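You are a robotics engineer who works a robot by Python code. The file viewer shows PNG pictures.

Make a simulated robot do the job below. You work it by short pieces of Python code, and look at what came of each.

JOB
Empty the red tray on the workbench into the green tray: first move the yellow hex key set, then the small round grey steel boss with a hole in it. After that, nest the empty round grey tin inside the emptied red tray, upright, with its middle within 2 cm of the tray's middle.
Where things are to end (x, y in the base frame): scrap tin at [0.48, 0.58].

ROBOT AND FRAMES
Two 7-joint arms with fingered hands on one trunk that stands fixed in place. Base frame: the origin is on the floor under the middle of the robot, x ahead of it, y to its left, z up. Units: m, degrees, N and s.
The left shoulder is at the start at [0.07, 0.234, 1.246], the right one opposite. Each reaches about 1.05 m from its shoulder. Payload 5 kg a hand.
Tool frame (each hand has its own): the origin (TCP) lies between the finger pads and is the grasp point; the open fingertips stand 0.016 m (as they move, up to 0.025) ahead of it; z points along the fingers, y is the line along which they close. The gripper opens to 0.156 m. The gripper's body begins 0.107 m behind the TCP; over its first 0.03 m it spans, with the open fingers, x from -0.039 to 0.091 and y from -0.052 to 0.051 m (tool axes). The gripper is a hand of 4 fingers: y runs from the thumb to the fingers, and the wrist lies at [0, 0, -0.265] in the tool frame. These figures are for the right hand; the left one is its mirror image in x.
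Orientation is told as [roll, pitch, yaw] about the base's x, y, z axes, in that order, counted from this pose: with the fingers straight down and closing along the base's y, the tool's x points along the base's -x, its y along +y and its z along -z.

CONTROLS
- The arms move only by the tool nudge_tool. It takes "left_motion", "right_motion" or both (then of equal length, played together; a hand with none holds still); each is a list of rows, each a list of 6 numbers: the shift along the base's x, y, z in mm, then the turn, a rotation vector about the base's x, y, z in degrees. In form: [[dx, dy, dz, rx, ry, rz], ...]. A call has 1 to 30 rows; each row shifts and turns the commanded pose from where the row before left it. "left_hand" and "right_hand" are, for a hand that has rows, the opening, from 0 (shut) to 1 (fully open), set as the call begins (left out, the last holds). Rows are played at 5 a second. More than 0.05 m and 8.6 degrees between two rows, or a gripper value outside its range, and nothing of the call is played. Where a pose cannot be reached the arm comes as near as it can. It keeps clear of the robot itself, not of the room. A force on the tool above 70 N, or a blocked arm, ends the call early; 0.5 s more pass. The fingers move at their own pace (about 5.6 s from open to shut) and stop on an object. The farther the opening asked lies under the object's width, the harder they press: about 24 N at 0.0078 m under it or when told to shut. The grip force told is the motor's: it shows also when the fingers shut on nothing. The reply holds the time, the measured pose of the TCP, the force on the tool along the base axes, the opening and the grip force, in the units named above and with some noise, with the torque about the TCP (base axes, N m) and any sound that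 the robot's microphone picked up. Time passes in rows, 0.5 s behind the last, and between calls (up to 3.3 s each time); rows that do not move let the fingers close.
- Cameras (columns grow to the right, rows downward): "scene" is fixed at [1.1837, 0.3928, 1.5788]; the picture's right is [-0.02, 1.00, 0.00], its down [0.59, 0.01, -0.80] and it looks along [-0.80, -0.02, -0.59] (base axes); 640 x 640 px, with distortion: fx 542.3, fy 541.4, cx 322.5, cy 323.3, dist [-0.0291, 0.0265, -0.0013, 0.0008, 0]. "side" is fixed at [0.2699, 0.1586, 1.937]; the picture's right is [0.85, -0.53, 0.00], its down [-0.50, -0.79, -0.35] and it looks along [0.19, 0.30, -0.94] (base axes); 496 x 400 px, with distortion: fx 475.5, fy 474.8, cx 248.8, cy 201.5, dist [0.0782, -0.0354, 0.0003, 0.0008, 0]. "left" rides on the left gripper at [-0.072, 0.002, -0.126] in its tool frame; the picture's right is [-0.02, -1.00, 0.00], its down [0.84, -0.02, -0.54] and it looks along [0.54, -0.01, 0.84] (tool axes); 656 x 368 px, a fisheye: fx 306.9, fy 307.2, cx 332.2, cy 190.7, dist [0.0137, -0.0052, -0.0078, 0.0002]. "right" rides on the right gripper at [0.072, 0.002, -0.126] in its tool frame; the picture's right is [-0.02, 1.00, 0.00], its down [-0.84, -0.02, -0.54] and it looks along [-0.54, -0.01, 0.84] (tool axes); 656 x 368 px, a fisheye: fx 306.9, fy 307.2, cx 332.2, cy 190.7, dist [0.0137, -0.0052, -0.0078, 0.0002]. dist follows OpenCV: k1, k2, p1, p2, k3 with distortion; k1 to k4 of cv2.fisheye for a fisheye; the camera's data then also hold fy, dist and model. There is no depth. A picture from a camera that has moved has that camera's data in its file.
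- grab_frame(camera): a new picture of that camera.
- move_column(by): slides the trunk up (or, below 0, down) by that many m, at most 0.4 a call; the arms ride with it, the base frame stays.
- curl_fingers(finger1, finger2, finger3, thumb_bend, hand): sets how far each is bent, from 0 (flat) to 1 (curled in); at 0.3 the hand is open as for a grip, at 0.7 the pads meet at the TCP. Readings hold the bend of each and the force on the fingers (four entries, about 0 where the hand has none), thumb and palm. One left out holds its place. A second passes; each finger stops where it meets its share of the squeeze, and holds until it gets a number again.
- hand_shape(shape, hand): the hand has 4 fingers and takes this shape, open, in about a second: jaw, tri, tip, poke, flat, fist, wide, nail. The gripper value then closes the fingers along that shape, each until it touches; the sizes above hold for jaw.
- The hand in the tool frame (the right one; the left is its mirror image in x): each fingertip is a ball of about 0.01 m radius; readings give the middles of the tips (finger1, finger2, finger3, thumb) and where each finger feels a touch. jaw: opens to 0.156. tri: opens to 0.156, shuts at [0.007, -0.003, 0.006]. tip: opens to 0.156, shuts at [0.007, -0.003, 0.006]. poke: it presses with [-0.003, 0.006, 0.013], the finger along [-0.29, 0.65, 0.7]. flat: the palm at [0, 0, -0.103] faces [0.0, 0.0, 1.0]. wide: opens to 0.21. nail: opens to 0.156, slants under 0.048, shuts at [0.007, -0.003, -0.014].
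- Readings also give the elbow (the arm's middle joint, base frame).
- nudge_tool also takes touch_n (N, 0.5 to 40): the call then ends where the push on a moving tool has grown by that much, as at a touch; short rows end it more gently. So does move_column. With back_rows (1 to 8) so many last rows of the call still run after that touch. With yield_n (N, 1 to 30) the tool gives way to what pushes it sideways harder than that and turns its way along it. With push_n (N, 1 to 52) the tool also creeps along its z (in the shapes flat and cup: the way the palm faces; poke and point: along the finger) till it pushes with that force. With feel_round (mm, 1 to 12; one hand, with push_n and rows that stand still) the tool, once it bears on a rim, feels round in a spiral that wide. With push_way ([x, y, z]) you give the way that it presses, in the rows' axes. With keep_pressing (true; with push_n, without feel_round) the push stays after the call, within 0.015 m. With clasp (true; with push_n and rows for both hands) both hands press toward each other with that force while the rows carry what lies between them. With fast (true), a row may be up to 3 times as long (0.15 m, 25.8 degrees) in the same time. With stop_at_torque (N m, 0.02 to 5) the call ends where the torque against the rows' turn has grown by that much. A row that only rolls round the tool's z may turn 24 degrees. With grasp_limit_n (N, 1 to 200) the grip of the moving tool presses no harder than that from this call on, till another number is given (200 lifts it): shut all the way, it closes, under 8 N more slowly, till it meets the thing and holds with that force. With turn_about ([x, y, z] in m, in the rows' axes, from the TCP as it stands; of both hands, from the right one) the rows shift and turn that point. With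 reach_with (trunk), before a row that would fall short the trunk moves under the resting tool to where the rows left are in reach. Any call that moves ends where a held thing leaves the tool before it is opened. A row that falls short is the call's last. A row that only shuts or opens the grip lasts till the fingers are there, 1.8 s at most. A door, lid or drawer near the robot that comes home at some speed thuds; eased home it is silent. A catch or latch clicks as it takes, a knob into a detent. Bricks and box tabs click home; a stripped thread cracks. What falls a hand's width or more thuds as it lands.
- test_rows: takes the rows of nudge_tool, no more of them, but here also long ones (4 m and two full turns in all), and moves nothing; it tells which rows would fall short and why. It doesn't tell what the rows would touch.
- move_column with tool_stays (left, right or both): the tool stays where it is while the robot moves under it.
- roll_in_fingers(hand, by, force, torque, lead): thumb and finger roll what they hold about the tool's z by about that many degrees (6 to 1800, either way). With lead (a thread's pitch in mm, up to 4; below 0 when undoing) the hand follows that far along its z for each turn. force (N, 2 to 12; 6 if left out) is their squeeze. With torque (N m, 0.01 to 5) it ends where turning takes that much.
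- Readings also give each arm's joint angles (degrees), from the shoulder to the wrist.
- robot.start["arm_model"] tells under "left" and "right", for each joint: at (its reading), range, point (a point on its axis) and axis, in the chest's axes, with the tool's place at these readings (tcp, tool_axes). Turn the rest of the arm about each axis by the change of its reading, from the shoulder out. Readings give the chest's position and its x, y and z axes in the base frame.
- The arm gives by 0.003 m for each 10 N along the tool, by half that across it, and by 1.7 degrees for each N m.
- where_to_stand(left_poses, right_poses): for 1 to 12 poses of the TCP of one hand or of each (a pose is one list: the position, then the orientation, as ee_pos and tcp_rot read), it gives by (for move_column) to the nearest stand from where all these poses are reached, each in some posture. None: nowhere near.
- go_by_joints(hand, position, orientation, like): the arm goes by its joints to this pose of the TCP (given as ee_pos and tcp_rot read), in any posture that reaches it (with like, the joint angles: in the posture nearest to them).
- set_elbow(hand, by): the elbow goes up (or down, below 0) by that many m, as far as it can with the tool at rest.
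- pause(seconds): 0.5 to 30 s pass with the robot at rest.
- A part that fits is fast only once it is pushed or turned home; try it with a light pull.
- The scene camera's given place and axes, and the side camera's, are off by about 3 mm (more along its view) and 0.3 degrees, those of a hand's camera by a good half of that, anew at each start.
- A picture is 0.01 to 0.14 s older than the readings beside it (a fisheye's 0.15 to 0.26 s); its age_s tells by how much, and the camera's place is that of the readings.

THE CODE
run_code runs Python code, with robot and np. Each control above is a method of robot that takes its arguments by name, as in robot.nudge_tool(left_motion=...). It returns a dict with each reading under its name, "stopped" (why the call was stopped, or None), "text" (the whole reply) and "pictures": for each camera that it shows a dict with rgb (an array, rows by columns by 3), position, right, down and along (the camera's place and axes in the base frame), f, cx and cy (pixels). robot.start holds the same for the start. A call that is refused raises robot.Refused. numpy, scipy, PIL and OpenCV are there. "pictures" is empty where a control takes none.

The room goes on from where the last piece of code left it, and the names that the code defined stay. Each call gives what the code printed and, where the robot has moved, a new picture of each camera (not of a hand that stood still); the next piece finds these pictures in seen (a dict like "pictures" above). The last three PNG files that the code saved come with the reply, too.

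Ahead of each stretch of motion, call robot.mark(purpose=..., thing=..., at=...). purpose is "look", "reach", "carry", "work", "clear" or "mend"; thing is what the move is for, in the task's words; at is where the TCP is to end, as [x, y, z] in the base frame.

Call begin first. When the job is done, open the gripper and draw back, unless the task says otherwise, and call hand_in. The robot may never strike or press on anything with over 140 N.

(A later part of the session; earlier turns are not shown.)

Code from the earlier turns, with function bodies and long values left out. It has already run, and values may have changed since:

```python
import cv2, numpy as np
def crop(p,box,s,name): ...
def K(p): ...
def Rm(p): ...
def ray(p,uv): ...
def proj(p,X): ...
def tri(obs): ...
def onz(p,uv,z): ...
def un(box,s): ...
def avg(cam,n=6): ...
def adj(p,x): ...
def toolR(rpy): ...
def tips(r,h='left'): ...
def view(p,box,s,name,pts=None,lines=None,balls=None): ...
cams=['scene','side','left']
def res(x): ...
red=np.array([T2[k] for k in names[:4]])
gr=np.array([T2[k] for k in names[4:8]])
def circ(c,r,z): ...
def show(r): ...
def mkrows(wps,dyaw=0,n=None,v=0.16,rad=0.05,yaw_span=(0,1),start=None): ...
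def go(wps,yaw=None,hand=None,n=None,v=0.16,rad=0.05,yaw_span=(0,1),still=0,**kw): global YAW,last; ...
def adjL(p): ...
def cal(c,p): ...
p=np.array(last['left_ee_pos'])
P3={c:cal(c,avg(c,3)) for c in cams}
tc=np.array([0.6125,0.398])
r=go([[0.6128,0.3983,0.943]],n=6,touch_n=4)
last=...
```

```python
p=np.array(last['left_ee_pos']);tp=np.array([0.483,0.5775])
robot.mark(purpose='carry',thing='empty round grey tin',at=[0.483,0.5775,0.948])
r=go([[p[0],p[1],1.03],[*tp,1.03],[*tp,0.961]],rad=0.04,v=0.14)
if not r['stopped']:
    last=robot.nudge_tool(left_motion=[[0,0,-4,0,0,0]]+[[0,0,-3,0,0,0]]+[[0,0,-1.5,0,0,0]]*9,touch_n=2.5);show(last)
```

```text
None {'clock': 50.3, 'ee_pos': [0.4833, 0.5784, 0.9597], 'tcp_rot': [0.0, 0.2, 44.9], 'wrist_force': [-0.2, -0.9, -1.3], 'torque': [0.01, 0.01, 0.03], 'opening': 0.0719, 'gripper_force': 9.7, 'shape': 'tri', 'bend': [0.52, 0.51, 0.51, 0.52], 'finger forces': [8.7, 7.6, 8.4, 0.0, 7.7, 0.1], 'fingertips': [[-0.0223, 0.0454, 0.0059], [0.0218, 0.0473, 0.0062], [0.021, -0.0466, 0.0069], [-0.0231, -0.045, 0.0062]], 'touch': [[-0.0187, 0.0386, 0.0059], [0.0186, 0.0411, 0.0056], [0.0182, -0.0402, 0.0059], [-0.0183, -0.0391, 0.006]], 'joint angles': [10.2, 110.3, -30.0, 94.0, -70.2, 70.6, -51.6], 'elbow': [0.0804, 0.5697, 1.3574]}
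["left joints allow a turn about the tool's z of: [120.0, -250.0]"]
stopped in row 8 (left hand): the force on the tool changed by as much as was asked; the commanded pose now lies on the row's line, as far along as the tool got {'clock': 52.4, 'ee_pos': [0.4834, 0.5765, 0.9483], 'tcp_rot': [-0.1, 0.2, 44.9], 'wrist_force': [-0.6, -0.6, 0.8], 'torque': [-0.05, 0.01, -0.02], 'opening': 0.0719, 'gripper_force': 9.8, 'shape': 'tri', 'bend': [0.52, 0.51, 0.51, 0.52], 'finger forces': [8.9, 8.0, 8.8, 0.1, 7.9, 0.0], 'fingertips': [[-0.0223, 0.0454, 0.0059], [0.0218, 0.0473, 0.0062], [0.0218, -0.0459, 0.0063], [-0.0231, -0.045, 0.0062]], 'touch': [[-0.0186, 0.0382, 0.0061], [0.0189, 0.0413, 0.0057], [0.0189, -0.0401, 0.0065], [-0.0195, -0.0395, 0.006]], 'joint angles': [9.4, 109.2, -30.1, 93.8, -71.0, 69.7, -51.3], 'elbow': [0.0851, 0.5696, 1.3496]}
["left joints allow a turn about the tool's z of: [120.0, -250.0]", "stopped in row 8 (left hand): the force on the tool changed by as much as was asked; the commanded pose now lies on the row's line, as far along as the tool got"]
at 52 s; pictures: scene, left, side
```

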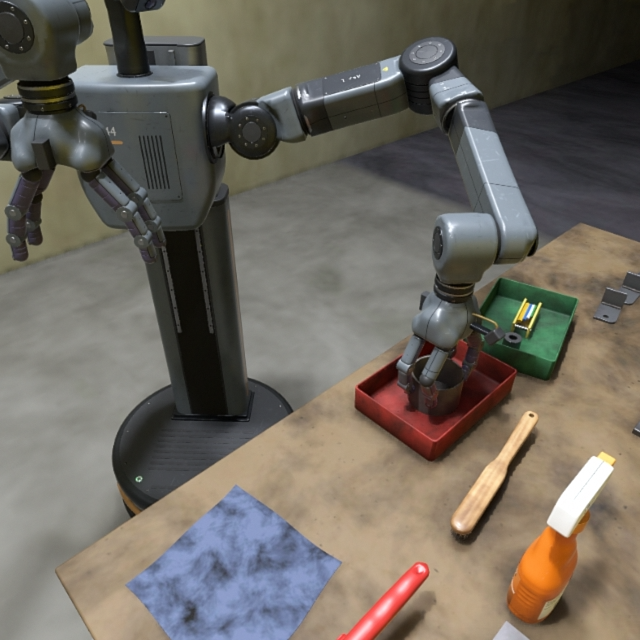

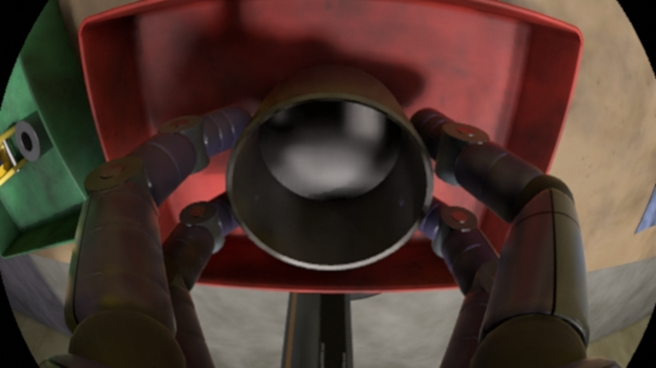

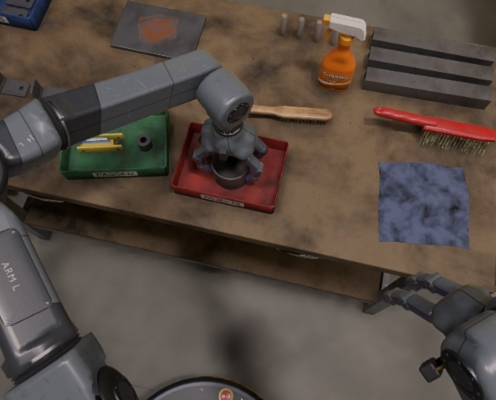

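```python
p=np.array(last['left_ee_pos'])
robot.mark(purpose='clear',thing='empty round grey tin',at=[float(p[0]),float(p[1]),1.16])
last=robot.nudge_tool(left_motion=[[0]*6],left_hand=0.68);show(last)
if last['left_opening']>0.095:
    go([[p[0],p[1],1.16]],hand=0.85)
    P4={c:cal(c,avg(c,3)) for c in cams}
    rc=red.mean(0)
    L=[circ(rc,.045,.962),np.r_[red,red[:1]],np.r_[gr,gr[:1]]]
    view(P4['scene'],(340,260,600,480),4,'a.png',lines=L)
    view(P4['left'],(100,0,520,240),3,'b.png',lines=L[:1],pts=red)
```

```text
None {'clock': 54.0, 'ee_pos': [0.4834, 0.5767, 0.948], 'tcp_rot': [-0.1, 0.2, 44.9], 'wrist_force': [-0.2, 0.0, -0.3], 'mean force': [-0.11, 0.14, 0.2], 'torque': [-0.02, 0.02, 0.02], 'opening': 0.1011, 'gripper_force': 0.1, 'shape': 'tri', 'bend': [0.43, 0.43, 0.43, 0.45], 'finger forces': [0.0, 0.1, 0.0, 0.1, 0.0, 0.0], 'fingertips': [[-0.0222, 0.062, 0.0057], [0.0214, 0.0617, 0.0061], [0.0224, -0.0622, 0.0068], [-0.022, -0.0611, 0.0059]], 'joint angles': [9.3, 109.3, -30.1, 93.9, -71.1, 69.7, -51.3], 'elbow': [0.0851, 0.5696, 1.3496]}
["left joints allow a turn about the tool's z of: [120.0, -250.0]"]
None {'clock': 56.4, 'ee_pos': [0.4823, 0.5783, 1.1604], 'tcp_rot': [-0.1, -0.1, 45.0], 'wrist_force': [-0.1, -0.5, 0.9], 'torque': [0.01, -0.01, 0.0], 'opening': 0.1314, 'gripper_force': 0.0, 'shape': 'tri', 'bend': [0.36, 0.36, 0.36, 0.37], 'finger forces': [0.0, 0.0, 0.1, 0.0, 0.0, 0.0], 'fingertips': [[-0.0216, 0.0741, 0.006], [0.0219, 0.0744, 0.0061], [0.0221, -0.0749, 0.0068], [-0.0233, -0.0769, 0.005]], 'joint angles': [14.5, 119.7, -18.0, 88.8, -61.2, 89.4, -54.9], 'elbow': [0.0594, 0.5446, 1.414]}
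["left joints allow a turn about the tool's z of: [120.0, -240.0]"]
at 56 s; pictures: scene, left, side, a.png, b.png
```

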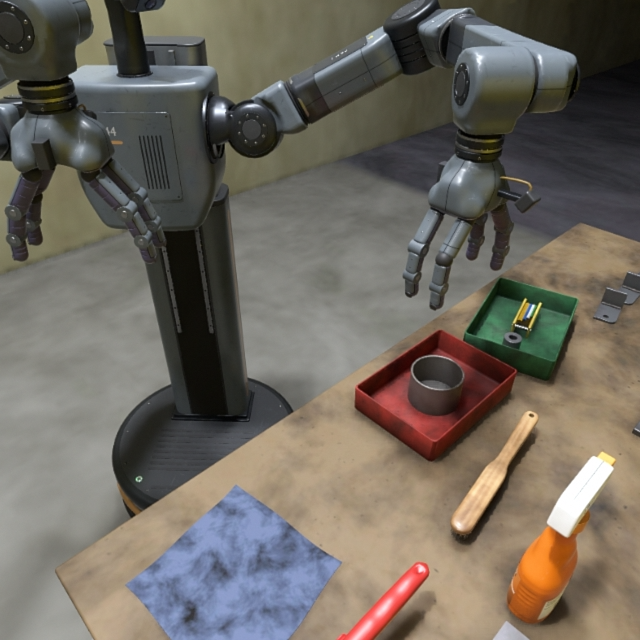

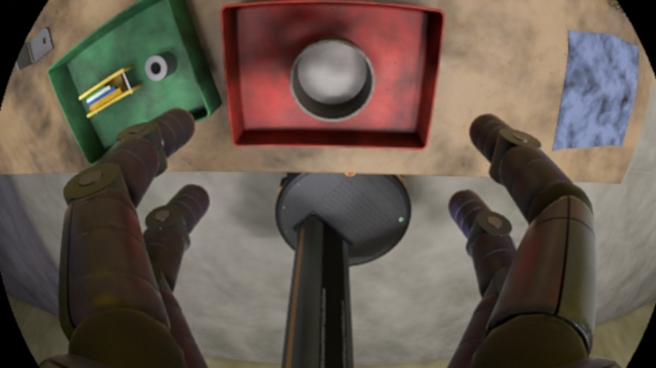

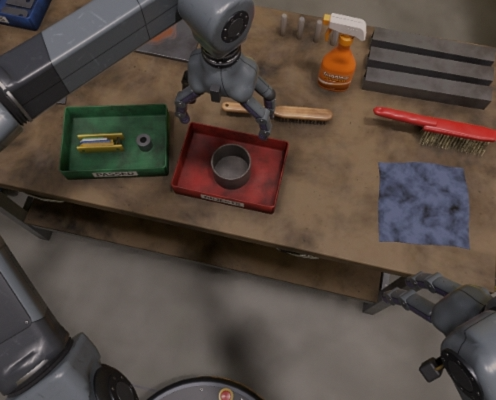

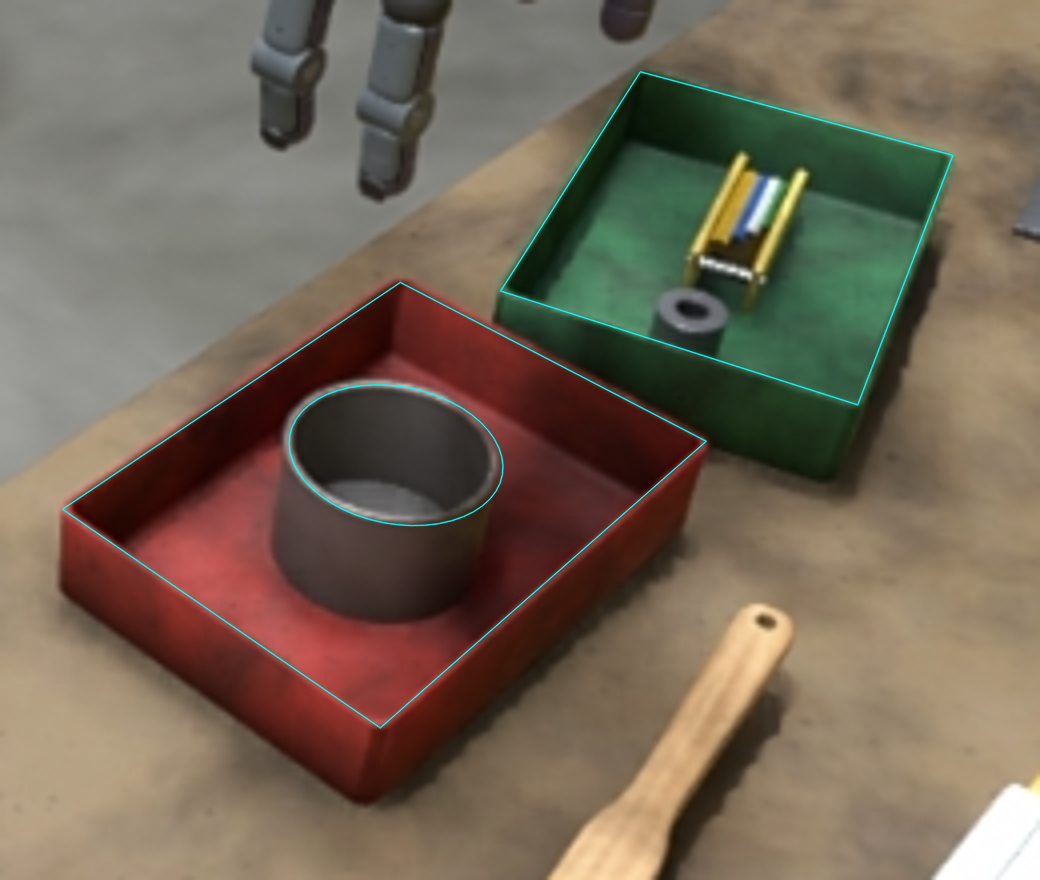

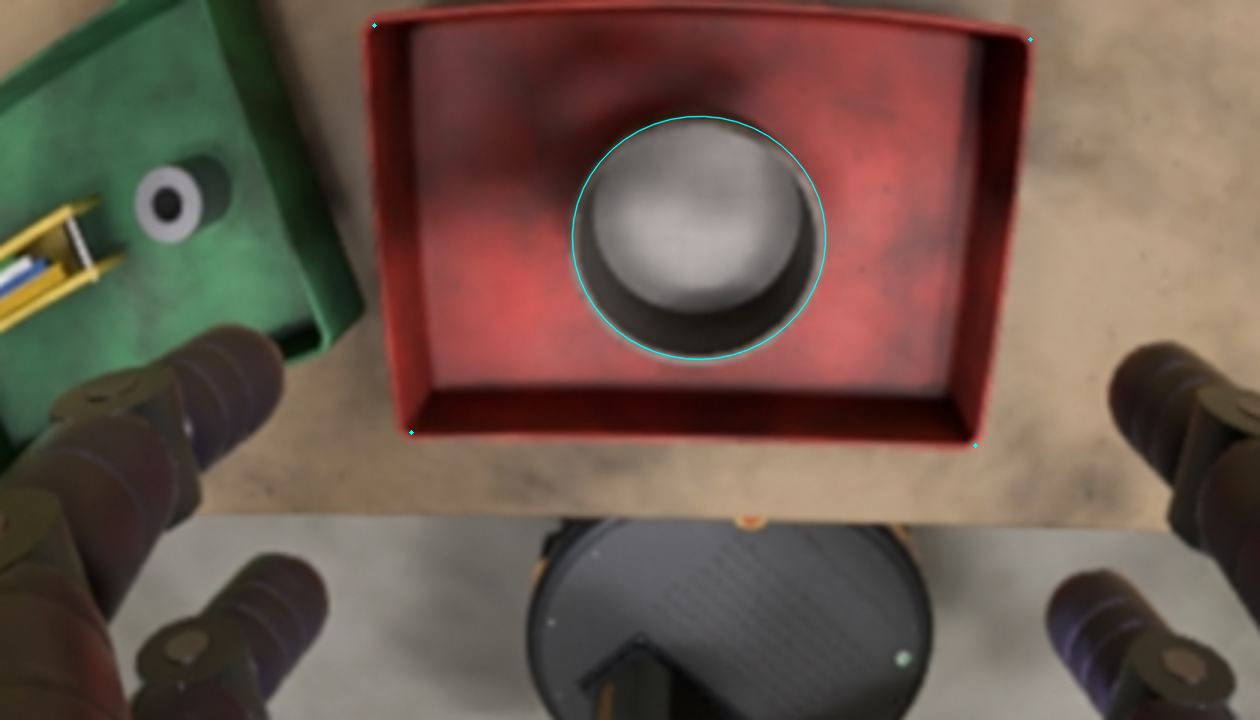

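Request:
hand_in()

```text
Handed in.
```

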